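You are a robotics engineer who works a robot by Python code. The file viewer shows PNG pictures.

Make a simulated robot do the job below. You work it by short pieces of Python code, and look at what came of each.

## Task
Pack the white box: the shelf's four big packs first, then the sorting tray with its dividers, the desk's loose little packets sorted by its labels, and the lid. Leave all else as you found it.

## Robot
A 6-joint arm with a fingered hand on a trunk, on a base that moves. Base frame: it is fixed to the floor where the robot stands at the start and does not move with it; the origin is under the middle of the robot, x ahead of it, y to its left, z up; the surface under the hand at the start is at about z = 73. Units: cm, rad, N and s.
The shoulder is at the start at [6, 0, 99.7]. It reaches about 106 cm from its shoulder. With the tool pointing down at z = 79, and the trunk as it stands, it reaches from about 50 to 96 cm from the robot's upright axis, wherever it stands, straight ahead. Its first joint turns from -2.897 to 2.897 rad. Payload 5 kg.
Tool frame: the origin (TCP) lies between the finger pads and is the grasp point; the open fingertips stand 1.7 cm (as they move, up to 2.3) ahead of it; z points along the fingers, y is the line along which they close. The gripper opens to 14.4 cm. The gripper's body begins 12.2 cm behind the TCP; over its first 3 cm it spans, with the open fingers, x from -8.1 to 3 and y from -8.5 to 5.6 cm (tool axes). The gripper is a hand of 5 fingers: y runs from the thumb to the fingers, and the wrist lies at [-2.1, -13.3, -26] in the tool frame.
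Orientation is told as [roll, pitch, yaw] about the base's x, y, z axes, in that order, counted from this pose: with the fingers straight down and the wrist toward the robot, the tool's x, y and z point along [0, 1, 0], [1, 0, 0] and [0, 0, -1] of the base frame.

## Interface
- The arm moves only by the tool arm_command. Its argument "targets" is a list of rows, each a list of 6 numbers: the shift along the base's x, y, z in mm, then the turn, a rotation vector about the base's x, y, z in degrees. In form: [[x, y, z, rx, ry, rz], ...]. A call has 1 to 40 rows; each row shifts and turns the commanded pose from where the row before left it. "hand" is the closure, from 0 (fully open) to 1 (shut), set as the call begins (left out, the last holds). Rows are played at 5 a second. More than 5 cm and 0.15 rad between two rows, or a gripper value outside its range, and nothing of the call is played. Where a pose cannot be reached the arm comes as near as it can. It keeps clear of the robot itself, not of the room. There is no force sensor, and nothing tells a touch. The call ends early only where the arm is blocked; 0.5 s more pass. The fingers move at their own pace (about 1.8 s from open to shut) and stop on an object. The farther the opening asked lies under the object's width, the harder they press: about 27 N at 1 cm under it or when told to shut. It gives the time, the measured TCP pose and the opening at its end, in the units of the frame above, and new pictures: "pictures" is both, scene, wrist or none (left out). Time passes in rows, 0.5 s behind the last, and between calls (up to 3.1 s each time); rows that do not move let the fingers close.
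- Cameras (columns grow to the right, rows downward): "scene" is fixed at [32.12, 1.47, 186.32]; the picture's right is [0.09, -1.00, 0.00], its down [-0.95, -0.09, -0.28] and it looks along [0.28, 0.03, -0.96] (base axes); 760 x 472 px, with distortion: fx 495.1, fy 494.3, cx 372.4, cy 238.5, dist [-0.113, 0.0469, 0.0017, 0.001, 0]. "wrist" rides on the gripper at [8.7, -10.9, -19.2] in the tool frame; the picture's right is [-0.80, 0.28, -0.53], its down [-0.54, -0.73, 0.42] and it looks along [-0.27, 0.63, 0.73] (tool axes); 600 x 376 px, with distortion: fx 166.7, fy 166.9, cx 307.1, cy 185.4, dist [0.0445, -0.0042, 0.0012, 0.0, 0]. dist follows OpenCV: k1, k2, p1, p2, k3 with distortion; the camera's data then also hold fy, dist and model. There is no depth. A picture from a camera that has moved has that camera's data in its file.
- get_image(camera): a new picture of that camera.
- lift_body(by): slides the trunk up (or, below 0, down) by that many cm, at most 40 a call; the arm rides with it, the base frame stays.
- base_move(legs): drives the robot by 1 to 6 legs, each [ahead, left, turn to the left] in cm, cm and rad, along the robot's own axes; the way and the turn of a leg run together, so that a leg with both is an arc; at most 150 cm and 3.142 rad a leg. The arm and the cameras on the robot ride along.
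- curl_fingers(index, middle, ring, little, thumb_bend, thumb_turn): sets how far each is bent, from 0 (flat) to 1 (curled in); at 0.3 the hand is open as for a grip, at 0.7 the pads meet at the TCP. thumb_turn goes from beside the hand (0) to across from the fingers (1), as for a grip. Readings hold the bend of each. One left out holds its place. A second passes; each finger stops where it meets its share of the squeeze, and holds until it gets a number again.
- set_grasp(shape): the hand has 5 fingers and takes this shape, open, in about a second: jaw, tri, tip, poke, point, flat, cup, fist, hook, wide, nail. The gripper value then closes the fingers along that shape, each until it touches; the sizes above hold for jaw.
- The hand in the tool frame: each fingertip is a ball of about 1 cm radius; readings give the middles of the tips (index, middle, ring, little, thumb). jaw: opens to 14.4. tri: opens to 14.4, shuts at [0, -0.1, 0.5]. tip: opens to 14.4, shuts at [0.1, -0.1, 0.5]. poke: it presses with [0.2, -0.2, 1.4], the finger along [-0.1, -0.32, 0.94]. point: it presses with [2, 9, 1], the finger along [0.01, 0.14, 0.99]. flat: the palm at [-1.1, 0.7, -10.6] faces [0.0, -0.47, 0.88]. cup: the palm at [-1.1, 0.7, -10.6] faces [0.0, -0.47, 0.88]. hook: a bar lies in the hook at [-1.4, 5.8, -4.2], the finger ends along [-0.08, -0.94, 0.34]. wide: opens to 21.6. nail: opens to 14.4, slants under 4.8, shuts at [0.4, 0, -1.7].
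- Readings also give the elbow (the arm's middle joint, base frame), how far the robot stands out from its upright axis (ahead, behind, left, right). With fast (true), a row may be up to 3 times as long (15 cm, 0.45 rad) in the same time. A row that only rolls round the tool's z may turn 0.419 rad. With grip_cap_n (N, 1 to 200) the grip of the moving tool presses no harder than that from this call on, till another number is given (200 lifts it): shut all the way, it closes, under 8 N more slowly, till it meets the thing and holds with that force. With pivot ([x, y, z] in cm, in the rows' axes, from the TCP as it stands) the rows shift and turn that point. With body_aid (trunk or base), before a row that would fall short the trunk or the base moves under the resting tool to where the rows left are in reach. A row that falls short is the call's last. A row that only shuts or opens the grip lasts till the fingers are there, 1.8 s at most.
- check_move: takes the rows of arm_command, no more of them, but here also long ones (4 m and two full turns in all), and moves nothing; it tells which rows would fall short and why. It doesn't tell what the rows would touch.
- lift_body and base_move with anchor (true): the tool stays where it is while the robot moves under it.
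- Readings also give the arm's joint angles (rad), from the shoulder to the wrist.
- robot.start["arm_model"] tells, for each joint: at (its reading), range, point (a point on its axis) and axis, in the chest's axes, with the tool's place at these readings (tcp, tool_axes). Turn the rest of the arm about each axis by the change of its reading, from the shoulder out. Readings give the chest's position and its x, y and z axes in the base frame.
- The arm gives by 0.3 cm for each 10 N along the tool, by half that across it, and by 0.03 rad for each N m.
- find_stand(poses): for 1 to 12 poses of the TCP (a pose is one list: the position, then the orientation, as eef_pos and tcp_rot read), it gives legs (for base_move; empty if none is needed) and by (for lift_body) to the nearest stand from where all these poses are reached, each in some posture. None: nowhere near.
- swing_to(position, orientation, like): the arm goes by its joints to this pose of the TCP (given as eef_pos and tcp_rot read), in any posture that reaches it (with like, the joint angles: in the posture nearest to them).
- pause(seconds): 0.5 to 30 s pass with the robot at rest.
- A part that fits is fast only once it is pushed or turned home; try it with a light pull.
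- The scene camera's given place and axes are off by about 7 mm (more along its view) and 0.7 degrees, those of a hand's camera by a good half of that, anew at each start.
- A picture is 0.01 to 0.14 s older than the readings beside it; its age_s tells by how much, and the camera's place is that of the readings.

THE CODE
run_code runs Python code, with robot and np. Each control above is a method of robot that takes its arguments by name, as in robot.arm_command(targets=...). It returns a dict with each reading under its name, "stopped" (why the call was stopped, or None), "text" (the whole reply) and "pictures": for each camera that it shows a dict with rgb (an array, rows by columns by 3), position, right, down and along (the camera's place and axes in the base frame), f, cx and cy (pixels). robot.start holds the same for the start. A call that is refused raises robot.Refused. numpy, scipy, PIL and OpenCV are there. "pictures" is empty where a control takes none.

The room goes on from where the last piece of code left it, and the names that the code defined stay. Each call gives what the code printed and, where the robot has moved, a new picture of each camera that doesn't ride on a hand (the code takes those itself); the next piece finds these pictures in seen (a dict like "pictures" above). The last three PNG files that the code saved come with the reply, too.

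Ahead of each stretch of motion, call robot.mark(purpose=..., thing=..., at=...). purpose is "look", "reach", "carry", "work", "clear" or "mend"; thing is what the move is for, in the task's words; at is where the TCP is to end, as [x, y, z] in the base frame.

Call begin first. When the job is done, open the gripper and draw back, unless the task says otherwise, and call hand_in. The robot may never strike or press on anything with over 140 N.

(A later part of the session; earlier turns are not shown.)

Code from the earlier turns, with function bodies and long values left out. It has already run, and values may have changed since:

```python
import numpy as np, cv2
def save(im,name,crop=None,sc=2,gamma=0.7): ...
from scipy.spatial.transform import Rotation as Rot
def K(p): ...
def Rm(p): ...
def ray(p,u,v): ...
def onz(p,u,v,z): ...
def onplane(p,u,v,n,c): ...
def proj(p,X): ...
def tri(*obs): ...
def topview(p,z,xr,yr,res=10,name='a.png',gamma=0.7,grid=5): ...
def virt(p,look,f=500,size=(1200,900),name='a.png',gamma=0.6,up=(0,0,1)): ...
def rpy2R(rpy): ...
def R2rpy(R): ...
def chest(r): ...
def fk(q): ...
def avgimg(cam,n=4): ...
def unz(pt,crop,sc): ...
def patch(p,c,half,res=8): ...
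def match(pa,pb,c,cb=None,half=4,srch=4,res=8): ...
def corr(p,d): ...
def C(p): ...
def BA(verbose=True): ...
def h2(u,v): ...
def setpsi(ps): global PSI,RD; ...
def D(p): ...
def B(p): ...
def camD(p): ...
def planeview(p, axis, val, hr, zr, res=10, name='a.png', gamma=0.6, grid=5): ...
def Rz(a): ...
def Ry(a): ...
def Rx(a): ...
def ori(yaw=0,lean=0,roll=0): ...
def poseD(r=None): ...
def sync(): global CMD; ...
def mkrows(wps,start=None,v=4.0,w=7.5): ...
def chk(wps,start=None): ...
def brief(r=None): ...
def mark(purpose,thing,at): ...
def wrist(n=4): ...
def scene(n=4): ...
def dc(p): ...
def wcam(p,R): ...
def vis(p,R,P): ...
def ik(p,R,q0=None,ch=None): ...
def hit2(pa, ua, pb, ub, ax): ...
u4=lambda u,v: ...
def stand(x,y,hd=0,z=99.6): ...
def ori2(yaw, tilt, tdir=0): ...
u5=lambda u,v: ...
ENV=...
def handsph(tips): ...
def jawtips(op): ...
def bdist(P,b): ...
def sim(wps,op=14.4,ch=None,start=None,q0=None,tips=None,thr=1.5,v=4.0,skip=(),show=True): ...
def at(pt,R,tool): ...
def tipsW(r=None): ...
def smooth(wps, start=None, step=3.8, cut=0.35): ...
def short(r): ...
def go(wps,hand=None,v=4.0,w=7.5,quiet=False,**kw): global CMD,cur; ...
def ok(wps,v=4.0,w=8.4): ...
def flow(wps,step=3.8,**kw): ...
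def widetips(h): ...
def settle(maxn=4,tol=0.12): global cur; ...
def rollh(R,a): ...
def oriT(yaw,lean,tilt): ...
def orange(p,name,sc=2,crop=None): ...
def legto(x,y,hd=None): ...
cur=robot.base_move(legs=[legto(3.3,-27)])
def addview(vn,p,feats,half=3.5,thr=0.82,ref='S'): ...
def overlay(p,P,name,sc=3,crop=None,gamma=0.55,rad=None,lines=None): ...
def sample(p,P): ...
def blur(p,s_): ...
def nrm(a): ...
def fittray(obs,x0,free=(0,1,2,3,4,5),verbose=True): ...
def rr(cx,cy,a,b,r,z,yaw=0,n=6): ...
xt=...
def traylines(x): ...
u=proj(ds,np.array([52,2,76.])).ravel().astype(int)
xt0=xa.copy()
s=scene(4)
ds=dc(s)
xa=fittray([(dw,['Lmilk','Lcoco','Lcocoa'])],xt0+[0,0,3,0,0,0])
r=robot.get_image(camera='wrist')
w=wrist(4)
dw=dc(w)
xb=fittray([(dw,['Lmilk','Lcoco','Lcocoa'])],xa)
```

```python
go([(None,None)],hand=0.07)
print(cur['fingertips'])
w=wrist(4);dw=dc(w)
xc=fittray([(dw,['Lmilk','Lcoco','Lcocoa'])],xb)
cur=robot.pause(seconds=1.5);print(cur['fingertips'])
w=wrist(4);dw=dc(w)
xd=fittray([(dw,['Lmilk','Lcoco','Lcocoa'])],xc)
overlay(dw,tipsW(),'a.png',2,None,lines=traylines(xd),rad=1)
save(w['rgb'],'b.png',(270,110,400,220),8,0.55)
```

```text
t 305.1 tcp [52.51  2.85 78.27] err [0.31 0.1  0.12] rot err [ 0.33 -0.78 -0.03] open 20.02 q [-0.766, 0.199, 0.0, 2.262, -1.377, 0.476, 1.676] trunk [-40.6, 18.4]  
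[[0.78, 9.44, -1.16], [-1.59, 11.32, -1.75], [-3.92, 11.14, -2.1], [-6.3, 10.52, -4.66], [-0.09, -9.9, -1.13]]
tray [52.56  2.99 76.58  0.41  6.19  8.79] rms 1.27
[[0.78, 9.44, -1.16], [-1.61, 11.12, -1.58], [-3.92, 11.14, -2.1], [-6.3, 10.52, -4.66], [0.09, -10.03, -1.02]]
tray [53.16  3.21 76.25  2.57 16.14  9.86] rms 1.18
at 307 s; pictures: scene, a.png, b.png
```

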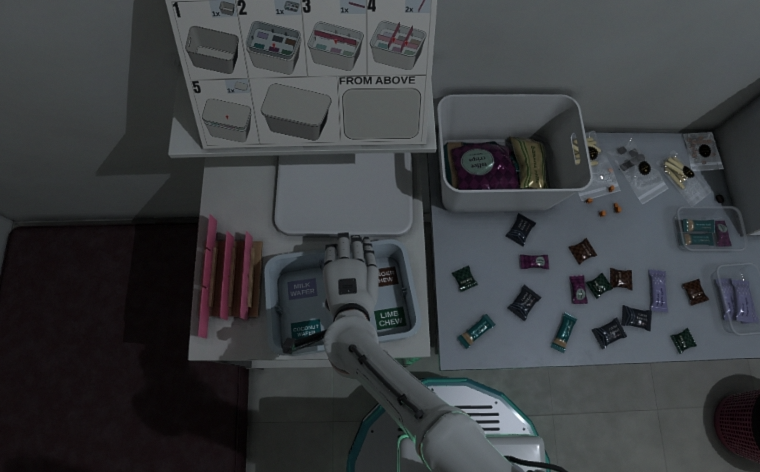

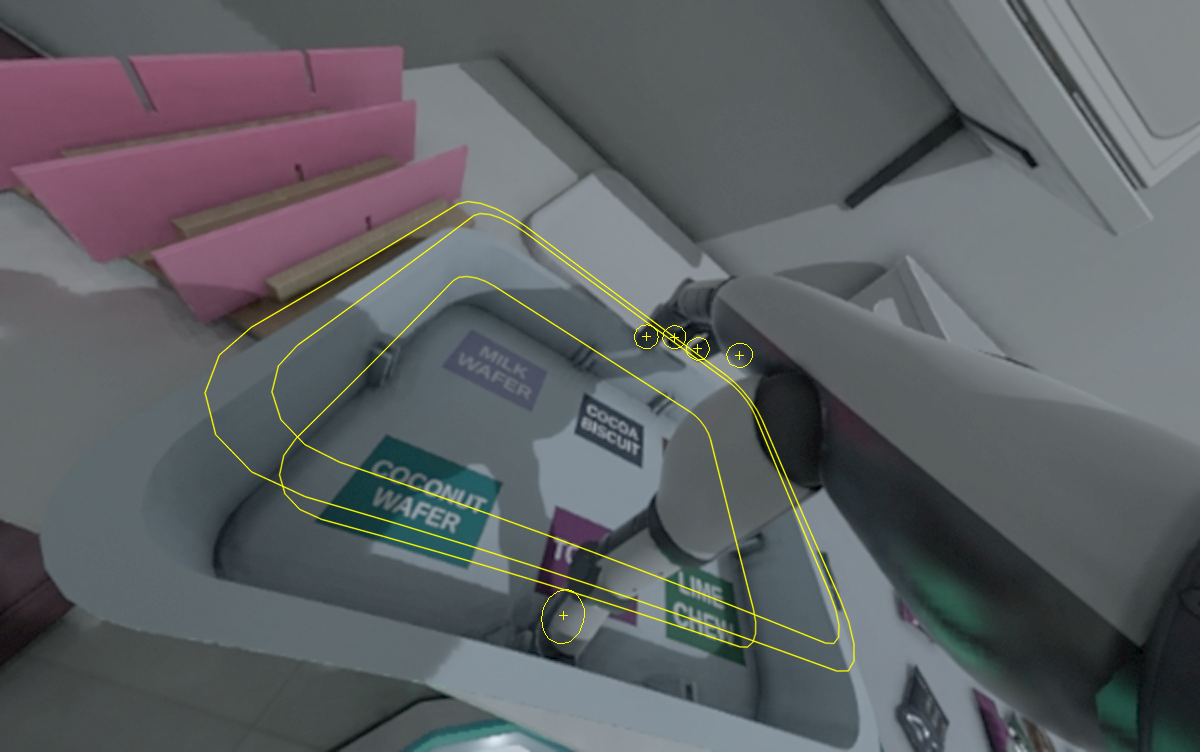

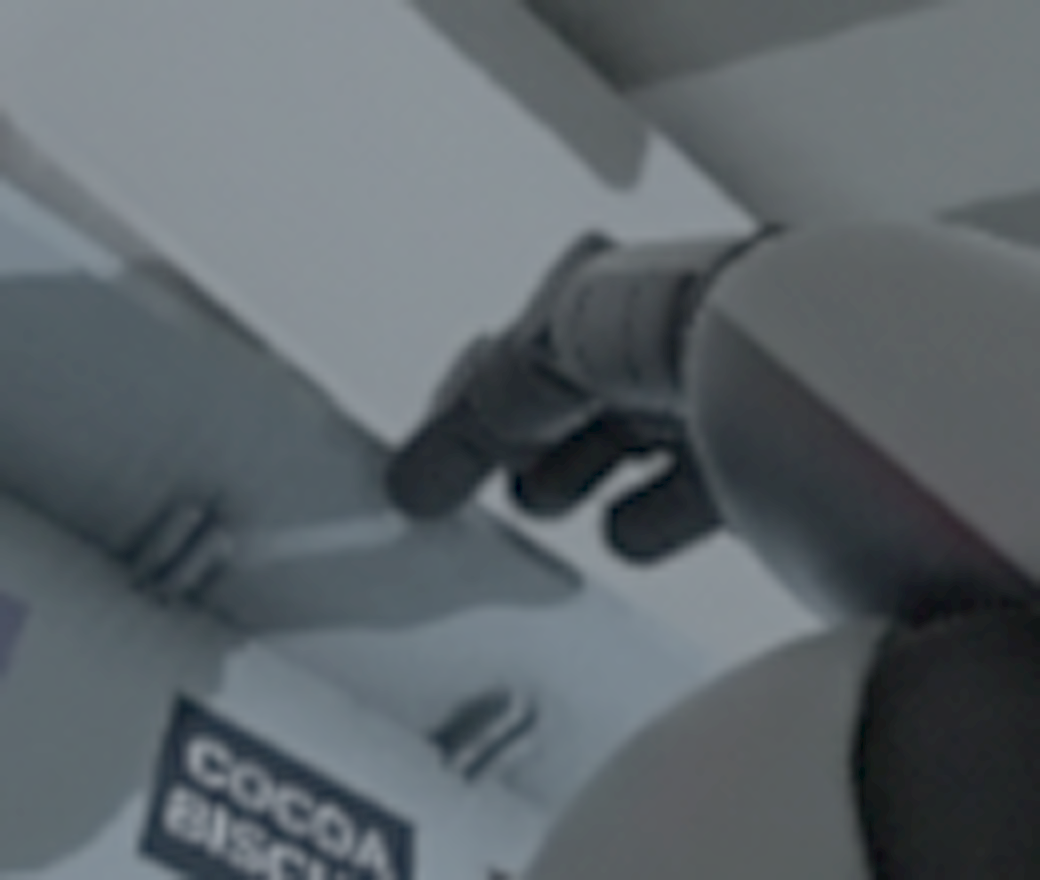

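```python
s=scene(6);ds=dc(s);w=wrist(6);dw=dc(w)
best=[]
for x0 in ([51.3,2.8,75.8,0,11,5],[51,2.6,76,0,13,4],[50.5,3,76,0,13,2],[51.5,3,75.5,0,9,3]):
    xa=fittray([(dw,['Lmilk','Lcoco','Lcocoa'])],x0);best.append(xa)
overlay(dw,tipsW(),'a.png',2,None,lines=traylines(best[1]),rad=1)
u=proj(ds,np.array([52,2,76.])).ravel().astype(int)
overlay(ds,tipsW(),'b.png',5,(u[0]-110,u[1]-80,u[0]+110,u[1]+80),lines=traylines(best[1]))
print(tipsW())
```

```text
tray [50.27  2.72 76.07 -0.81 12.99  7.33] rms 0.55
tray [50.27  2.72 76.07 -0.82 12.99  7.33] rms 0.55
tray [50.27  2.72 76.07 -0.81 12.98  7.33] rms 0.55
tray [51.68  2.59 77.9   0.23 33.24 10.18] rms 1.05
[[61.82  4.2  79.58]
 [63.64  1.92 80.02]
 [63.8  -0.38 80.54]
 [63.3  -2.81 83.08]
 [42.44  2.26 79.15]]
at 307 s; pictures: a.png, b.png
```

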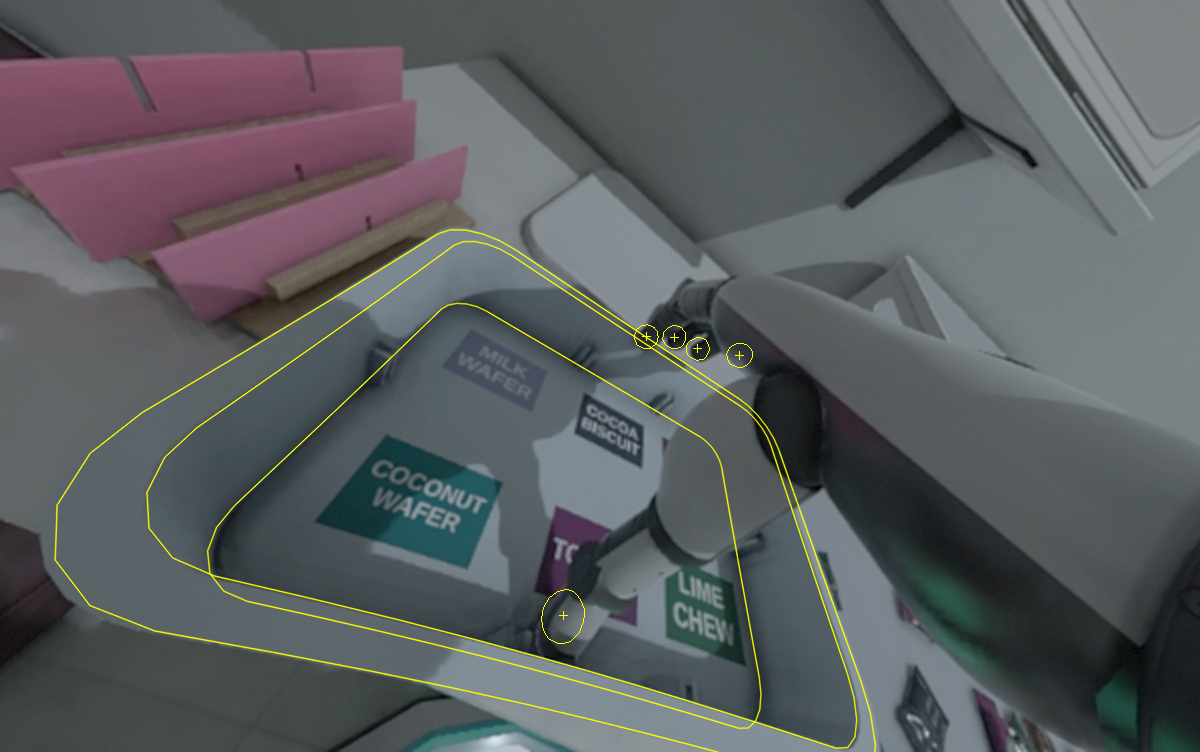

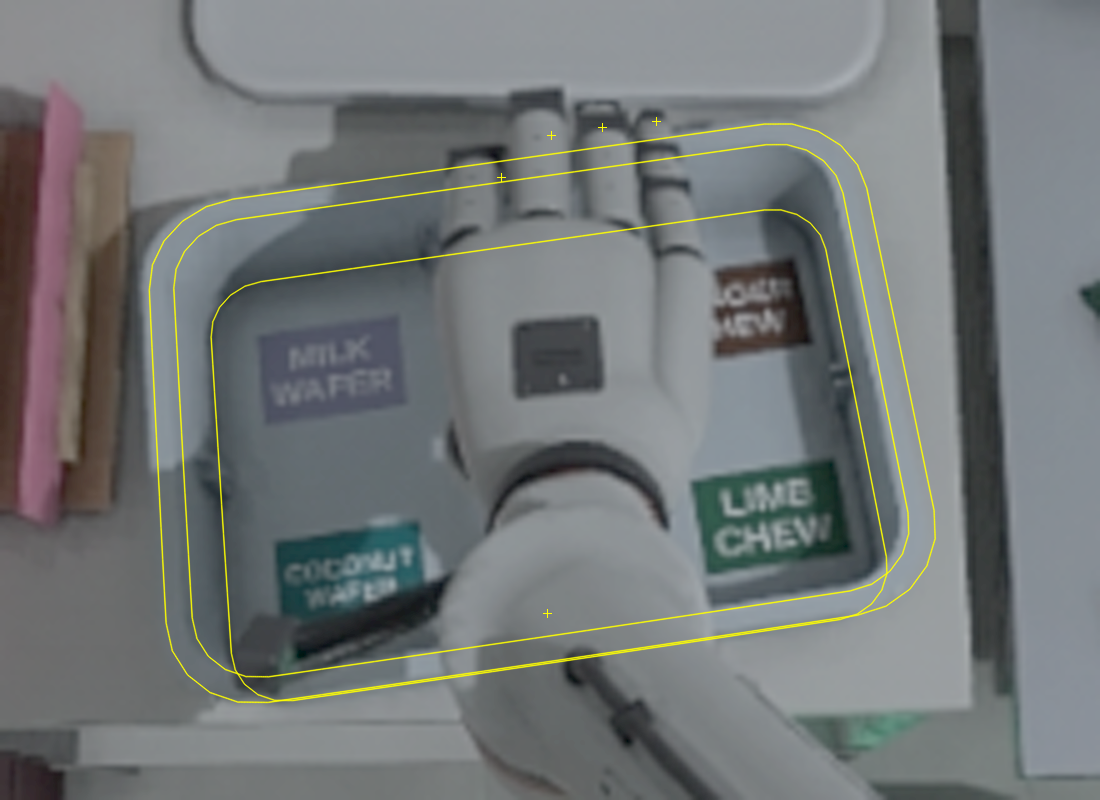

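```python
print([ (j['range']) for j in robot.start['arm_model']['joints']] if 'joints' in robot.start['arm_model'] else robot.start['arm_model'])
print(ENV.keys())
xa=best[1];Rt=Rot.from_rotvec(xa[3:],degrees=True).as_matrix();piv=xa[:3]+Rt@np.array([10.0,0,-0.2]);print('pivot',piv)
yawT=np.degrees(np.arctan2(-Rt[0,1],Rt[1,1]));print(yawT)
Rl=Rot.from_rotvec(-12.3*Rt[:,1],degrees=True).as_matrix()
p1=piv+Rl@(CMD[0]-piv);R1=Rl@CMD[1];print(p1,np.array(cur['fingertips'])@R1.T+p1)
TC=piv+Rl@(xa[:3]-piv);print(TC)
Rg=ori(yawT,24);pg=TC+Rz(yawT)@np.array([-10.55,0.3,0]);pg[2]=77.1
wps=[(p1,R1),(p1+[-0.5,0,4],R1),(pg+[1,0,7],Rg),(pg,Rg)]
print(ok(wps))
sim(wps,tips=widetips(0.8))
```

```text
{'at': [0.91071, -0.11589, 0.0, 2.12895, 0.44331, 0.96779, -1.57429], 'range': [[-2.86234, 2.86234], [-1.46608, 2.05949], [0.0, 0.0], [0.03491, 2.56563], [-2.86234, 2.86234], [-2.86234, 2.86234], [-3.00197, 3.00197]], 'point': [[5.98, 0.02, -17.14], [5.97, 0.03, 0.03], [5.22, 1.0, 10.57], [5.84, 0.2, 35.61], [14.14, -10.5, 33.54], [29.61, -30.42, 21.61], [33.82, -30.42, 16.02]], 'axis': [[0.0003, -0.0003, -1.0], [0.7899, 0.6132, 0.0001], [0.0, 0.0, 0.0], [0.7899, 0.6132, 0.0001], [0.5543, -0.714, -0.4277], [0.9925, -0.0029, 0.1219], [0.602, -0.0003, -0.7985]], 'slides': [False, False, False, False, False, False, False], 'tcp': [42.95, -28.3, -4.41], 'tool_axes': [[0.0, 1.0, -0.0004], [1.0, 0.0, 0.0002], [0.0002, -0.0004, -1.0]]}
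dict_keys(['desk', 'side', 'wall', 'shL', 'shR', 'sh0', 'sh1', 'sh2', 'shB', 'boxF', 'boxB', 'boxL', 'boxR', 'boxF2', 'boxB2', 'boxL2', 'boxR2', 'wshelf', 'sheet1', 'sheet2', 'tub1', 'tub2'])
pivot [59.89  3.96 73.63]
7.357458468589795
[51.42  2.65 76.39] [[60.34  3.95 79.54]
 [62.04  1.65 80.27]
 [62.09 -0.67 80.75]
 [61.09 -3.15 83.09]
 [41.42  2.13 75.25]]
[49.98  2.68 73.95]
would fall short: row 6, 7, 8 (row 6: joint 3 at its end (1 is at the shoulder); short by 1.8 cm and 0.035 rad; the last pose is in reach with the trunk moved by -25.0 cm; with body_aid the robot looks for a place from which the rows are in reach)
fingertips at the last pose, as now bent (base frame): [[46.9, 8.9, 81.8], [48.8, 6.9, 83.0], [49.1, 4.6, 83.4], [48.2, 1.9, 85.6], [29.9, 4.0, 73.8]]
False
0 [51.42  2.65 76.39] err 0.0 dq 0.37 min|q6| 0.54 [-0.87  0.23  0.    2.41 -2.05  0.68  2.34] {'side': (0.8, 'ttip')}
1 [50.92  2.65 80.39] err 0.0 dq 0.10 min|q6| 0.65 [-0.88  0.11  0.    2.41 -1.86  0.65  2.14] {}
2 [40.47  1.63 84.1 ] err 3.2 dq 0.18 min|q6| 0.77 [-1.27 -0.03  0.    2.57 -1.83  1.08  2.08] {}
3 [39.47  1.63 77.1 ] err 3.5 dq 0.16 min|q6| 1.11 [-1.32  0.24  0.    2.57 -2.    1.15  2.39] {'side': (1.3, 'ttip')}
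at 307 s; pictures: scene
```

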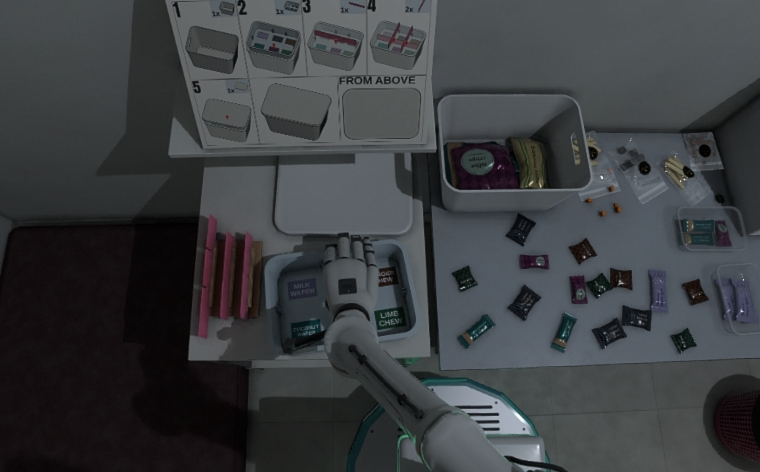

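```python
Rp=ori(0,24)
for st in [(-9,-27,0,99.6),(-12,-24,0,99.6),(-12,-20,0,104)]:
    print(st);ch=stand(*st)
    q0=ik(pg,Rg,None,ch)[0]
    sim([(pg+[1,0,7],Rg),(pg,Rg),(pg+[2,-1,6],Rg),((46,-20,97.5),Rp),((52,-35,98),Rp),((71.5,-35,98),Rp),((71.5,-35,93.5),Rp)],tips=widetips(0.95),ch=ch,start=(pg,Rg),q0=q0,thr=0.5)
    for nm_,ps in [('long pick',((57,35,77),oriT(90,0,10))),('long put',((82.6,-35,89.5),ori(0,0))),('short pick',((57,30,77),oriT(90,0,20))),('short put',((82.6,-32,89.5),oriT(90,0,20)))]:
        q,e,_=ik(*ps,None,ch);print(nm_,q,round(e,1))
```

```text
(-9, -27, 0, 99.6)
0 [40.47  1.63 84.1 ] err 0.0 dq 0.12 min|q6| 0.81 [-0.84  0.06  0.    2.5  -2.25  0.81  2.34] {}
1 [39.47  1.63 77.1 ] err 0.0 dq 0.12 min|q6| 0.88 [-0.86  0.27  0.    2.52 -2.47  0.96  2.57] {}
2 [41.47  0.63 83.1 ] err 0.0 dq 0.10 min|q6| 0.80 [-0.79  0.09  0.    2.51 -2.34  0.8   2.41] {}
3 [ 46.  -20.   97.5] err 0.4 dq 0.21 min|q6| 0.19 [-0.18 -0.41  0.    2.52 -1.79  0.19  1.79] {}
4 [ 52. -35.  98.] err 3.1 dq 1.52 min|q6| 0.00 [ 0.31 -0.19  0.    2.33 -1.34 -0.31  1.34] {}
5 [ 71.5 -35.   98. ] err 0.0 dq 0.19 min|q6| 0.20 [ 0.19  0.31  0.    1.74 -1.68 -0.2   1.69] {}
6 [ 71.5 -35.   93.5] err 0.0 dq 0.29 min|q6| 0.20 [ 0.19  0.37  0.    1.79 -1.13 -0.21  1.13] {'boxF': (0.0, 'ttip')}
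long pick [-0.7   1.22  0.    0.58 -2.36 -1.    2.24] 0.0
long put [ 0.14  1.    0.    0.67 -0.15  0.98 -0.45] 0.0
short pick [-0.69  0.93  0.    1.13 -2.35 -0.59  1.81] 0.0
short put [ 0.23  1.28  0.    0.21 -1.91 -1.7   1.74] 3.9
(-12, -24, 0, 99.6)
0 [40.47  1.63 84.1 ] err 0.0 dq 0.12 min|q6| 0.73 [-0.7   0.06  0.    2.5  -2.39  0.73  2.42] {}
1 [39.47  1.63 77.1 ] err 0.0 dq 0.12 min|q6| 0.82 [-0.73  0.27  0.    2.52 -2.62  0.92  2.62] {}
2 [41.47  0.63 83.1 ] err 0.0 dq 0.09 min|q6| 0.74 [-0.66  0.09  0.    2.5  -2.49  0.74  2.49] {}
3 [ 46.  -20.   97.5] err 0.0 dq 0.10 min|q6| 0.09 [-0.06 -0.32  0.    2.46 -2.39  0.09  2.37] {}
4 [ 52. -35.  98.] err 3.1 dq 1.55 min|q6| 0.01 [ 0.36 -0.08  0.    2.22 -1.37 -0.36  1.37] {}
5 [ 71.5 -35.   98. ] err 0.0 dq 0.20 min|q6| 0.25 [ 0.24  0.41  0.    1.61 -1.84 -0.25  1.85] {}
6 [ 71.5 -35.   93.5] err 0.0 dq 0.23 min|q6| 0.24 [ 0.24  0.46  0.    1.65 -1.4  -0.24  1.4 ] {'boxF': (0.0, 'ttip')}
long pick [-0.65  1.26  0.    0.5  -2.33 -1.07  2.22] 0.0
long put [ 0.17  1.26  0.    0.21 -0.21  1.2  -0.53] 0.9
short pick [-0.63  0.94  0.    1.1  -2.3  -0.64  1.76] 0.0
short put [ 0.25  1.29  0.    0.21 -1.93 -1.64  1.67] 6.5
(-12, -20, 0, 104)
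0 [40.47  1.63 84.1 ] err 0.3 dq 0.12 min|q6| 0.82 [-0.6   0.15  0.    2.57 -2.69  0.82  2.63] {}
1 [39.47  1.63 77.1 ] err 0.3 dq 0.12 min|q6| 0.94 [-0.63  0.4   0.    2.56 -2.86  1.06  2.74] {}
2 [41.47  0.63 83.1 ] err 0.1 dq 0.11 min|q6| 0.84 [-0.55  0.19  0.    2.56 -2.79  0.84  2.69] {}
3 [ 46.  -20.   97.5] err 1.8 dq 0.11 min|q6| 0.19 [-0.   -0.25  0.    2.5  -2.86  0.19  2.77] {}
4 [ 52. -35.  98.] err 7.1 dq 0.07 min|q6| 0.03 [ 0.23 -0.03  0.    2.21 -2.86  0.03  2.71] {}
5 [ 71.5 -35.   98. ] err 6.8 dq 1.69 min|q6| 0.02 [ 0.3   0.48  0.    1.61 -1.5  -0.31  1.5 ] {}
6 [ 71.5 -35.   93.5] err 0.0 dq 0.17 min|q6| 0.31 [ 0.3   0.54  0.    1.64 -1.17 -0.32  1.17] {'boxF': (0.0, 'ttip')}
long pick [-0.6   1.16  0.    0.79 -2.26 -0.9   1.98] 0.0
long put [ 0.24  1.14  0.    0.54 -2.65 -0.92  3.  ] 2.2
short pick [-0.58  0.94  0.    1.23 -2.14 -0.57  1.51] 0.0
short put [ 0.3   1.34  0.    0.21 -1.93 -1.62  1.59] 6.8
at 307 s; pictures: none, as the robot has not moved
```

```python
for st in [(3.5,-46,0,99.6),(0,-46,0,99.6),(3.5,-50,0,99.6)]:
    print(st);ch=stand(*st)
    q0=ik(pg,Rg,None,ch)[0]
    sim([(p1+[-0.5,0,5],R1),(pg+[1,0,7],Rg),(pg,Rg),(pg+[2,-1,6],Rg),((46,-8,98),Rp),((58,-24,98.5),Rp),((71.5,-35,98),Rp),((71.5,-35,93.5),Rp)],tips=widetips(0.95),ch=ch,start=(pg,Rg),q0=q0,thr=0.5)
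```

```text
(3.5, -46, 0, 99.6)
0 [50.92  2.65 81.39] err 0.0 dq 0.14 min|q6| 0.86 [-1.1   0.44  0.    1.91 -1.51  0.86  1.81] {}
1 [40.47  1.63 84.1 ] err 0.0 dq 0.12 min|q6| 0.94 [-1.37  0.32  0.    2.15 -1.79  1.15  2.04] {}
2 [39.47  1.63 77.1 ] err 0.0 dq 0.10 min|q6| 1.15 [-1.39  0.48  0.    2.15 -1.88  1.16  2.23] {}
3 [41.47  0.63 83.1 ] err 0.0 dq 0.08 min|q6| 1.13 [-1.34  0.32  0.    2.17 -1.82  1.13  2.08] {}
4 [46. -8. 98.] err 0.0 dq 0.10 min|q6| 1.13 [-1.2  -0.06  0.    2.2  -1.61  1.19  1.64] {}
5 [ 58.  -24.   98.5] err 0.0 dq 0.10 min|q6| 0.66 [-0.66 -0.24  0.    2.36 -1.64  0.66  1.65] {}
6 [ 71.5 -35.   98. ] err 0.0 dq 0.10 min|q6| 0.23 [-0.22 -0.01  0.    2.15 -1.88  0.23  1.87] {}
7 [ 71.5 -35.   93.5] err 0.0 dq 0.26 min|q6| 0.26 [-0.22  0.06  0.    2.2  -2.35  0.29  2.33] {'boxF': (0.0, 'ttip')}
(0, -46, 0, 99.6)
0 [50.92  2.65 81.39] err 0.0 dq 0.15 min|q6| 0.82 [-1.04  0.48  0.    1.85 -1.51  0.82  1.77] {}
1 [40.47  1.63 84.1 ] err 0.0 dq 0.13 min|q6| 0.89 [-1.29  0.33  0.    2.12 -1.82  1.09  2.04] {}
2 [39.47  1.63 77.1 ] err 0.0 dq 0.10 min|q6| 1.10 [-1.31  0.49  0.    2.13 -1.92  1.11  2.23] {}
3 [41.47  0.63 83.1 ] err 0.0 dq 0.08 min|q6| 1.07 [-1.26  0.34  0.    2.15 -1.86  1.07  2.08] {}
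4 [46. -8. 98.] err 0.0 dq 0.10 min|q6| 1.07 [-1.12 -0.02  0.    2.16 -1.62  1.11  1.64] {}
5 [ 58.  -24.   98.5] err 0.0 dq 0.09 min|q6| 0.60 [-0.6  -0.15  0.    2.28 -1.66  0.6   1.67] {}
6 [ 71.5 -35.   98. ] err 0.0 dq 0.09 min|q6| 0.21 [-0.2   0.08  0.    2.04 -1.83  0.21  1.83] {}
7 [ 71.5 -35.   93.5] err 0.0 dq 0.28 min|q6| 0.23 [-0.2   0.14  0.    2.09 -2.33  0.27  2.31] {'boxF': (0.0, 'ttip')}
(3.5, -50, 0, 99.6)
0 [50.92  2.65 81.39] err 0.0 dq 0.14 min|q6| 0.91 [-1.13  0.52  0.    1.78 -1.46  0.91  1.74] {}
1 [40.47  1.63 84.1 ] err 0.0 dq 0.12 min|q6| 0.98 [-1.39  0.4   0.    2.02 -1.75  1.17  1.98] {}
2 [39.47  1.63 77.1 ] err 0.0 dq 0.09 min|q6| 1.17 [-1.41  0.55  0.    2.02 -1.83  1.17  2.16] {}
3 [41.47  0.63 83.1 ] err 0.0 dq 0.07 min|q6| 1.15 [-1.36  0.4   0.    2.05 -1.78  1.15  2.02] {}
4 [46. -8. 98.] err 0.0 dq 0.09 min|q6| 1.16 [-1.24  0.04  0.    2.09 -1.61  1.23  1.62] {}
5 [ 58.  -24.   98.5] err 0.0 dq 0.09 min|q6| 0.75 [-0.75 -0.16  0.    2.29 -1.64  0.75  1.65] {}
6 [ 71.5 -35.   98. ] err 0.0 dq 0.10 min|q6| 0.32 [-0.32  0.02  0.    2.12 -1.77  0.32  1.78] {}
7 [ 71.5 -35.   93.5] err 0.0 dq 0.20 min|q6| 0.34 [-0.32  0.09  0.    2.16 -2.15  0.36  2.15] {'boxF': (0.0, 'ttip')}
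at 307 s; pictures: none, as the robot has not moved
```

```python
mark('mend','sorting tray',p1)
go([(p1,R1,0.7)],w=3.0)
p2=p1+[-1.0,0,7.5]
mark('clear','sorting tray',p2)
go([(p1+[0,0,3],R1,1.5),(p2,ori(yawT,20),2.3)],hand=0.45)
print(tipsW())
mark('reach','sorting tray',p2)
cur=robot.base_move(legs=[legto(2,-49)],anchor=True);print(cur['text'][:200]);brief();sync()
s=scene(6);ds=dc(s);w=wrist(6);dw=dc(w)
xt=fittray([(ds,['Lmilk','Lcoco','Lginger']),(dw,['Lmilk','Lcoco','Lcocoa'])],[50,2.7,73.75,0,0,7.3],free=(0,1,5))
overlay(dw,tipsW(),'a.png',2,None,lines=traylines(xt),rad=1)
```

```text
t 309.8 tcp [51.52  2.7  76.31] err [ 0.09  0.04 -0.08] rot err [ 0.08 -0.1   0.14] open 20.01 q [-0.86, 0.237, 0.0, 2.409, -2.075, 0.674, 2.36] trunk [-40.6, 18.4]  
t 311.3 tcp [50.53  2.61 83.91] err [ 0.11 -0.04  0.02] rot err [ 0.11 -0.04  0.22] open 12.49 q [-0.916, 0.028, 0.0, 2.499, -2.079, 0.756, 2.234] trunk [-40.6, 18.4]  
[[56.98  4.37 85.71]
 [57.54  2.03 85.77]
 [57.67 -0.33 86.29]
 [57.35 -2.64 88.54]
 [43.6   1.72 80.87]]
clock: 316.4
eef_pos: [50.1, 8.21, 83.72]
tcp_rot: [0.0, -0.348, 0.244]
opening: 11.91
shape: wide
bend: [0.37, 0.37, 0.37, 0.38, 0.37, 0.98]
fingertips: [[0.9, 6.84, 0.58], [-1.53, 6.91, 0.55], [-3.9
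t 316.4 tcp [50.71  2.49 83.72] err [ 0.28 -0.17 -0.17] rot err [-0.01  0.06  0.12] open 11.91 q [-1.171, 0.466, 0.0, 1.874, -1.703, 0.93, 1.883] trunk [-40.6, 18.4]  
tray [49.73  3.24 73.75  0.    0.    4.02] rms 1.31
at 316 s; pictures: scene, a.png
```

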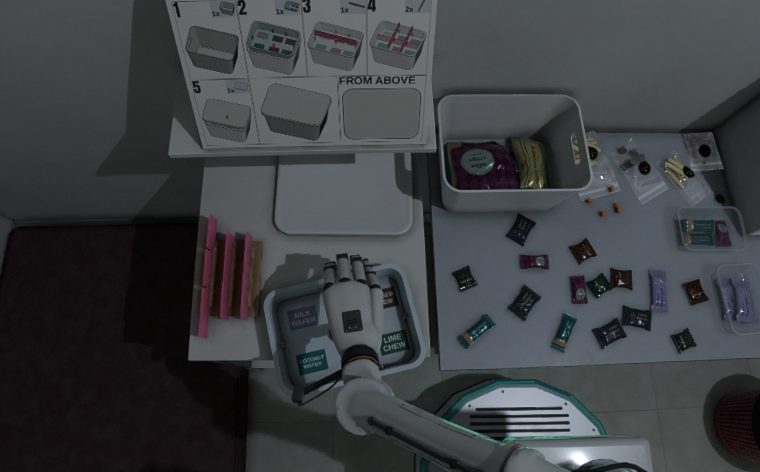

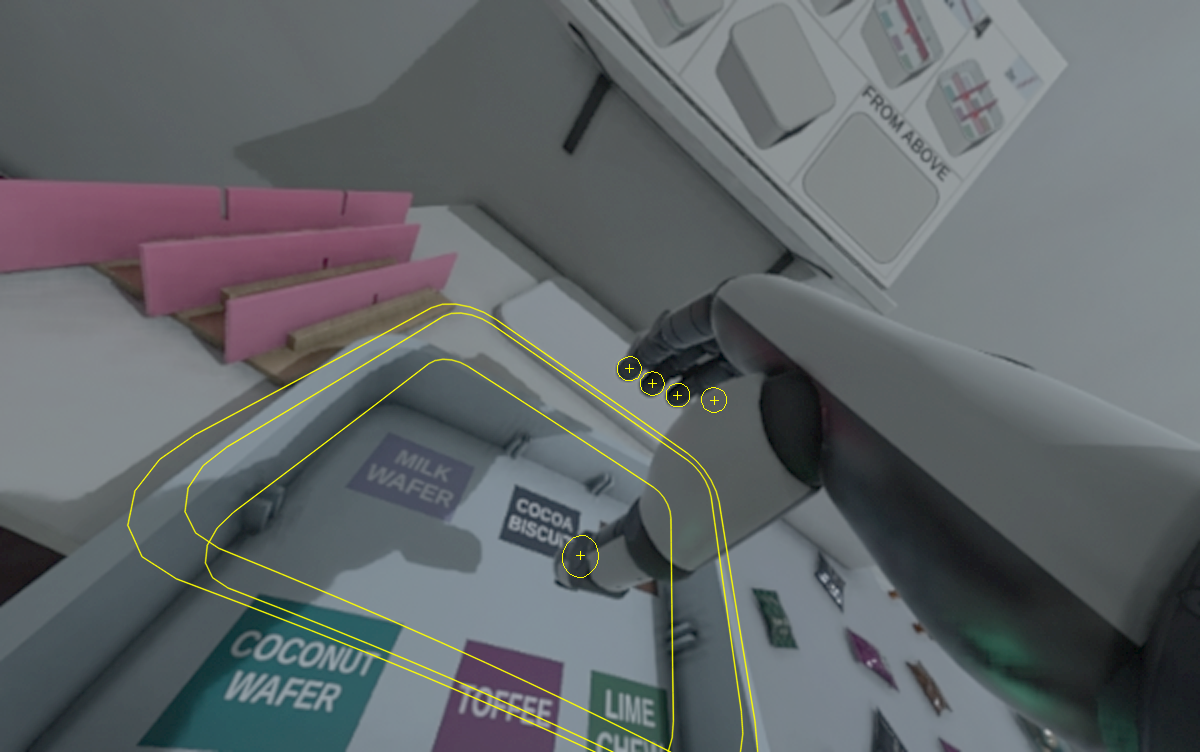

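```python
c1=D(onz(s,(303,319),73.75)) if False else None
for uv in [(303,319),(312,362),(393,342)]:
    print(onz(ds,uv,73.75))
```

```text
Traceback (most recent call last):
  File "code117", line 4, in <module>
    print(onz(ds,uv,73.75))
          ~~~^^^^^^^^^^^^^
TypeError: onz() missing 1 required positional argument: 'z'
at 316 s; pictures: none, as the robot has not moved
```

```python
A=np.array([onz(ds,u,v,73.75) for u,v in [(303,319),(312,362),(393,342)]]);print(A)
Lb=np.array([[5.1,8.7],[-5.1,8.7],[-5.1,-10.05]])
d=A[2]-A[1];yw=np.degrees(np.arctan2(d[0],-d[1]));c=(A[:,:2]-Lb@Rz(yw)[:2,:2].T).mean(0);print(c,yw)
xt=fittray([(ds,['Lmilk','Lcoco','Llime'])],[c[0],c[1],73.75,0,0,yw],free=(0,1,5))
xw=fittray([(dw,['Lmilk','Lcoco'])],xt,free=(0,1,5))
overlay(dw,tipsW(),'a.png',2,None,lines=traylines(xw),rad=1)
u=proj(ds,np.array([46,2,76.])).ravel().astype(int)
overlay(ds,tipsW(),'b.png',5,(u[0]-110,u[1]-80,u[0]+110,u[1]+80),lines=traylines(xt))
```

```text
[[47.2  12.06 73.75]
 [37.53  9.91 73.75]
 [41.64 -8.32 73.75]]
[44.32  2.53] 12.714576370356172
tray [44.47  2.59 73.75  0.    0.   12.41] rms 0.63
tray [44.36  2.35 73.75  0.    0.   12.66] rms 0.93
at 316 s; pictures: a.png, b.png
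```

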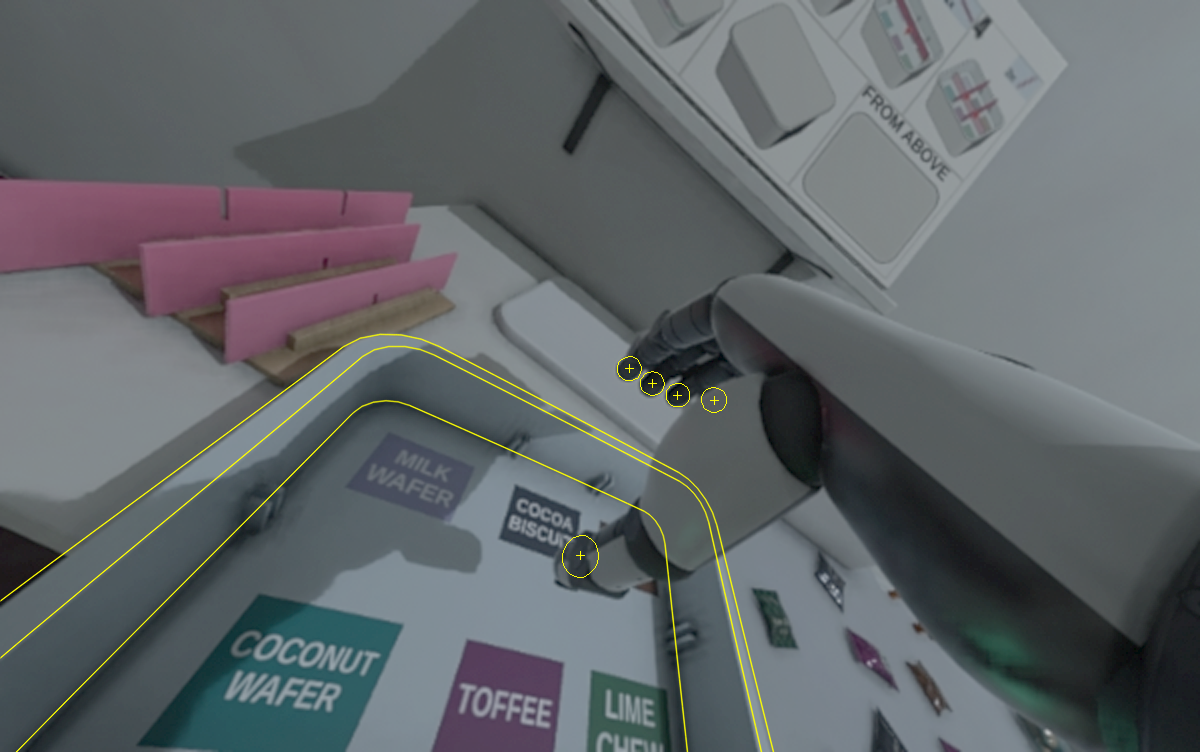

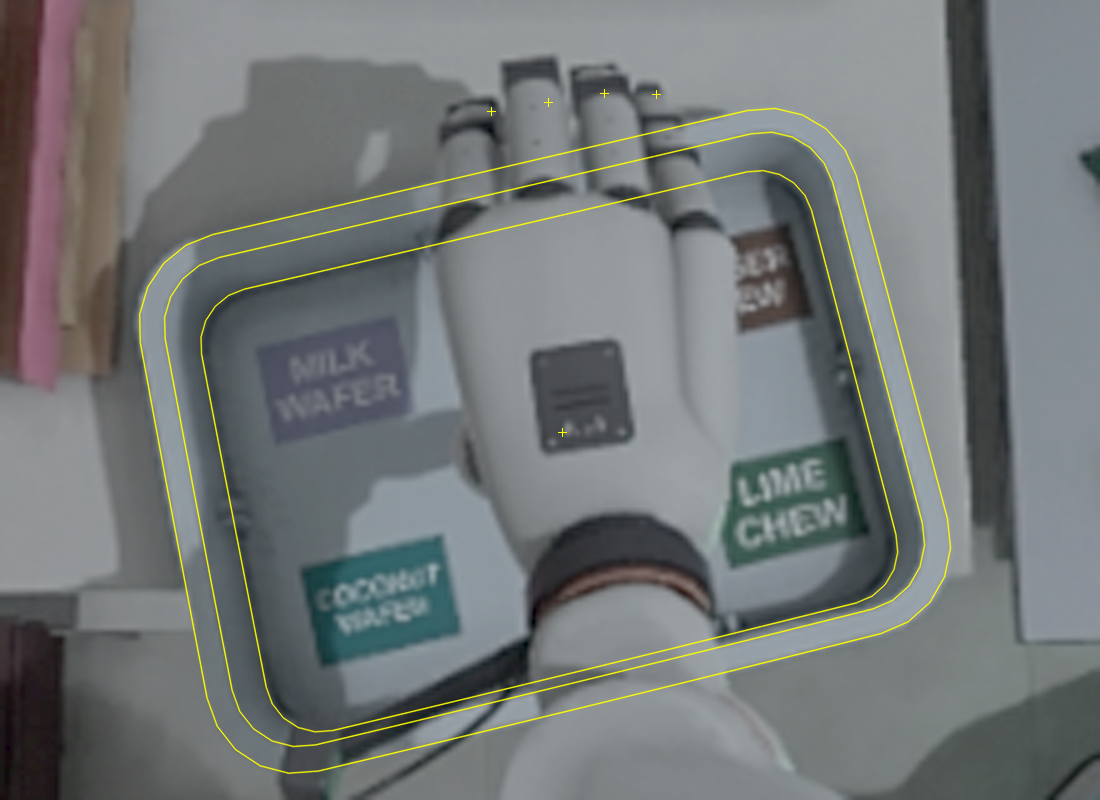

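```python
TC=np.array([44.42,2.5,73.75]);yawT=12.5
Rg=ori(yawT,24);c=TC+Rz(yawT)@np.array([-10.57,0.35,0]);c[2]=76.7
pg=at(c,Rg,(0,0,0.5))[0];print(pg)
wps=[(pg+[9,2,8.2],Rg),(pg+[-0.1,0,7.5],Rg),(pg+[0,0,3.5],Rg)]
sim(wps+[(pg,Rg)],tips=widetips(0.78))
mark('reach','sorting tray',pg)
flow(wps,step=3.0,hand=0.77)
print(cur['fingertips'],tipsW())
w=wrist(4);dw=dc(w)
xw=fittray([(dw,['Lmilk','Lcoco','Lcocoa'])],[44.42,2.5,73.75,0,0,12.5],free=(0,1,5))
overlay(dw,tipsW(),'a.png',2,None,lines=traylines(xw),rad=1)
```

```text
[33.83  0.51 77.16]
0 [42.83  2.51 85.36] err 0.0 dq 0.07 min|q6| 0.95 [-1.32  0.35  0.    2.05 -1.82  1.02  1.99] {}
1 [33.73  0.51 84.66] err 0.0 dq 0.07 min|q6| 1.07 [-1.51  0.29  0.    2.17 -1.77  1.17  2.03] {}
2 [33.83  0.51 80.66] err 0.0 dq 0.06 min|q6| 1.16 [-1.51  0.38  0.    2.17 -1.83  1.16  2.14] {}
3 [33.83  0.51 77.16] err 0.0 dq 0.10 min|q6| 1.16 [-1.51  0.47  0.    2.17 -1.88  1.16  2.24] {}
t 318.4 tcp [33.65  0.62 80.6 ] err [-0.18  0.11 -0.06] rot err [0.09 0.07 0.01] open 4.91 q [-1.513, 0.386, 0.0, 2.169, -1.829, 1.161, 2.145] trunk [-40.6, 18.4]  
[[0.83, 3.38, 0.6], [-1.58, 3.51, 0.45], [-3.91, 3.51, -0.04], [-6.06, 3.99, -1.72], [0.04, -3.64, 0.4]] [[36.72  2.15 81.43]
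 [37.3  -0.19 81.61]
 [37.61 -2.51 82.05]
 [37.84 -4.67 83.78]
 [30.55 -0.03 78.76]]
tray [43.7   2.18 73.75  0.    0.   12.45] rms 0.84
at 318 s; pictures: scene, a.png
```

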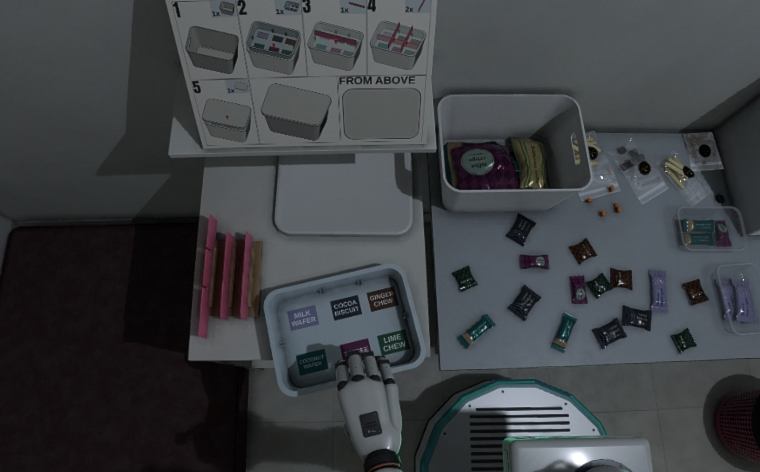

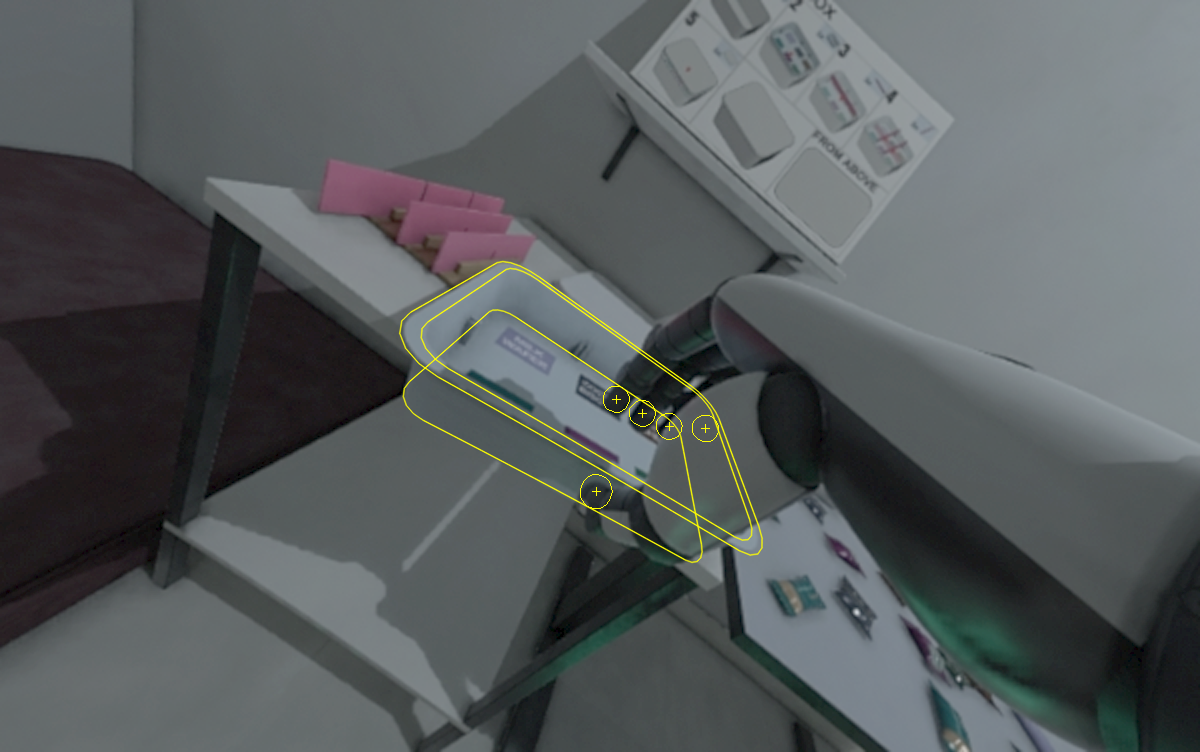

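```python
s=scene(8);ds=dc(s);S2,dS2=s,ds
xt=fittray([(ds,['Lmilk','Lcocoa','Lginger','Lcoco','Llime'])],[44.42,2.5,73.75,0,0,12.5],free=(0,1,5))
overlay(dw,tipsW(),'a.png',4,(180,110,400,300),lines=traylines(xt),rad=1)
topview(ds,91.6,(66,99),(-56,-14),28,'b.png',0.7,grid=2)
```

```text
tray [44.47  2.57 73.75  0.    0.   12.46] rms 0.35
at 318 s; pictures: a.png, b.png
```

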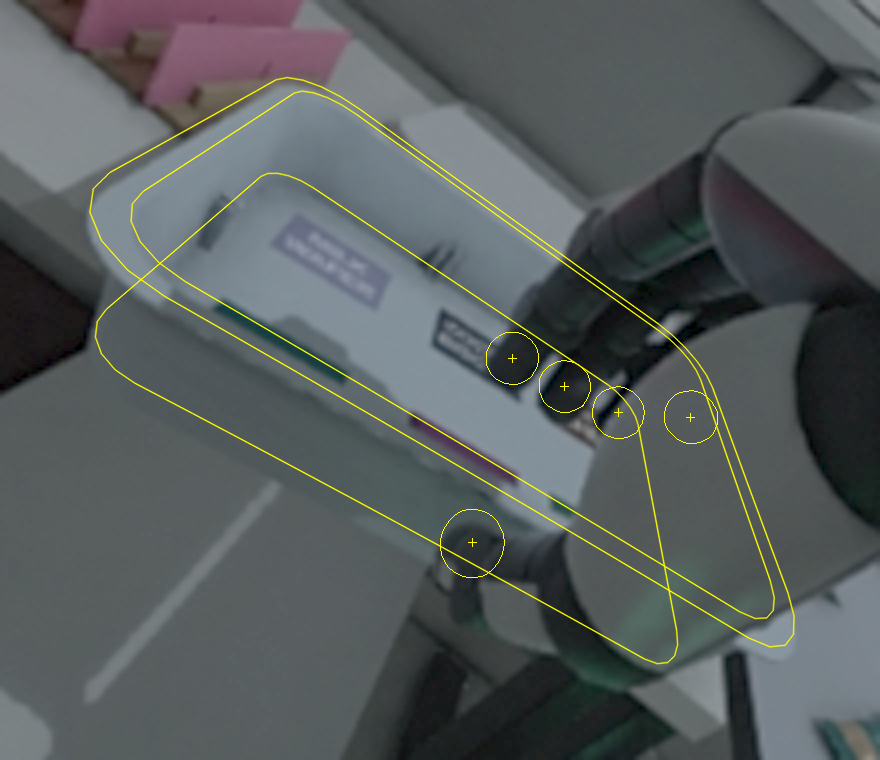

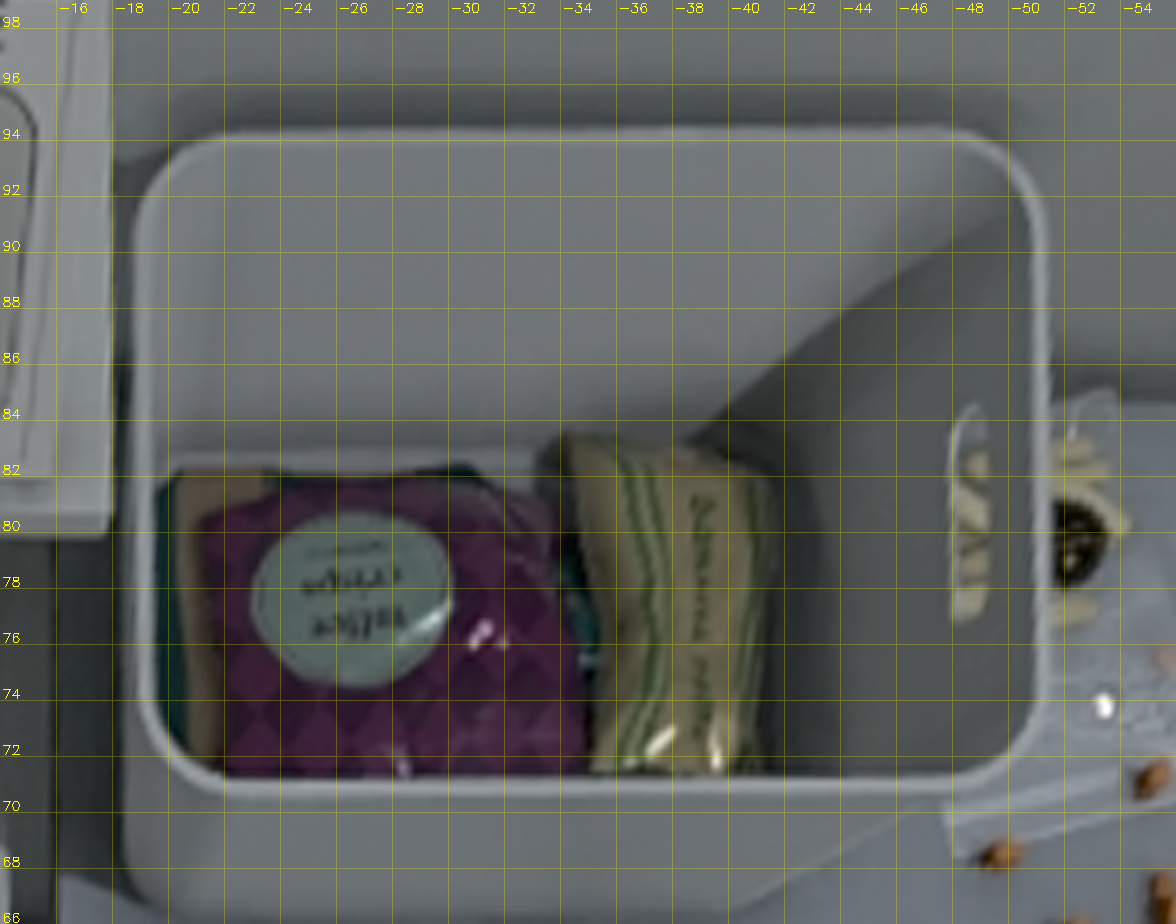

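```python
pg2=pg+Rz(yawT)@np.array([-0.15,0,0])
go([(pg2,Rg,1.8)],quiet=True)
go([(None,None)],hand=1.0,grip_cap_n=40)
settle(4);brief();print(tipsW())
s=scene(4);ds=dc(s);w=wrist(4);dw=dc(w)
xt=fittray([(ds,['Lmilk','Lcocoa','Lginger','Lcoco','Llime'])],xt)
overlay(dw,tipsW(),'a.png',4,(180,90,400,280),lines=traylines(xt),rad=1)
```

```text
t 322.0 tcp [33.6   0.55 76.95] err [-0.08  0.07 -0.21] rot err [0.07 0.18 0.01] open 0.01 q [-1.515, 0.469, 0.0, 2.161, -1.874, 1.155, 2.236] trunk [-40.6, 18.4]  
open 0.01 [[0.85, 0.79, 0.6], [-1.5, 0.9, 0.54], [-3.79, 1.51, -0.13], [-6.03, 1.55, -1.85], [-0.08, -1.04, 0.41]]
t 322.5 tcp [33.6   0.55 76.95] err [-0.08  0.07 -0.21] rot err [0.07 0.18 0.01] open 0.01 q [-1.513, 0.468, 0.0, 2.162, -1.874, 1.154, 2.236] trunk [-40.6, 18.4]  
[[34.36  1.59 76.72]
 [34.94 -0.69 76.82]
 [35.72 -2.86 77.67]
 [35.56 -5.2  79.26]
 [32.85  0.3  76.15]]
tray [43.72  2.37 73.9   0.16 -0.72 12.32] rms 0.4
at 322 s; pictures: scene, a.png
```

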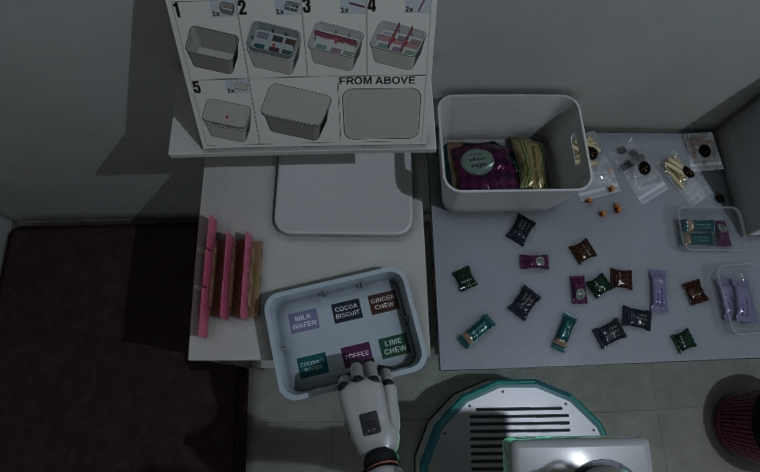

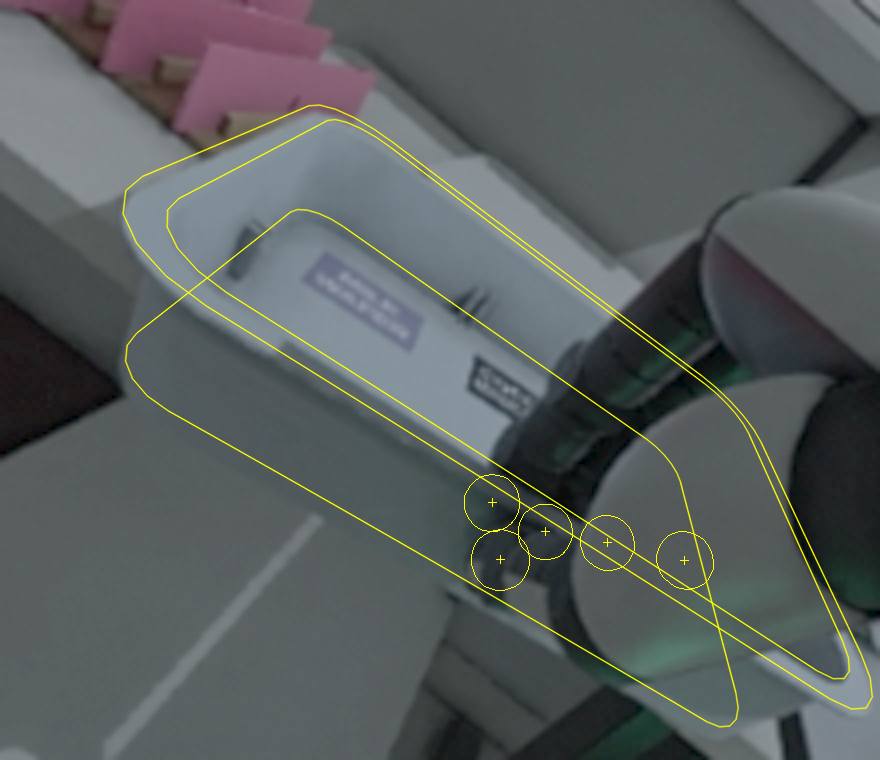

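```python
p0,R0_=poseD(cur);xg=xt.copy()
pl=pg2+[5,0.5,5]
mark('carry','sorting tray',(71.8,-35,94))
go([(pg2+[0.8,0.1,1.5],Rg,0.9),(pl,Rg,1.6)])
print(cur['fingertips'])
s=scene(4);ds=dc(s);w=wrist(4);dw=dc(w)
dp=poseD(cur)[0]-p0
xt=fittray([(ds,['Lmilk','Lcocoa','Lginger','Lcoco','Llime'])],xg+np.r_[dp,0,0,0]);print('expected',xg+np.r_[dp,0,0,0])
overlay(dw,tipsW(),'a.png',4,(180,90,400,280),lines=traylines(xt),rad=1)
```

```text
t 324.1 tcp [38.66  1.14 82.17] err [-0.02  0.16  0.01] rot err [ 0.19  0.09 -0.06] open 0.01 q [-1.401, 0.372, 0.0, 2.129, -1.859, 1.082, 2.105] trunk [-40.6, 18.4]  
[[0.82, 0.95, 0.59], [-1.5, 0.9, 0.54], [-3.81, 1.53, -0.13], [-6.03, 1.55, -1.85], [-0.08, -1.04, 0.41]]
tray [48.55  2.56 77.83  0.54  4.38 10.74] rms 0.4
expected [48.78  2.96 79.12  0.16 -0.72 12.32]
at 324 s; pictures: scene, a.png
```

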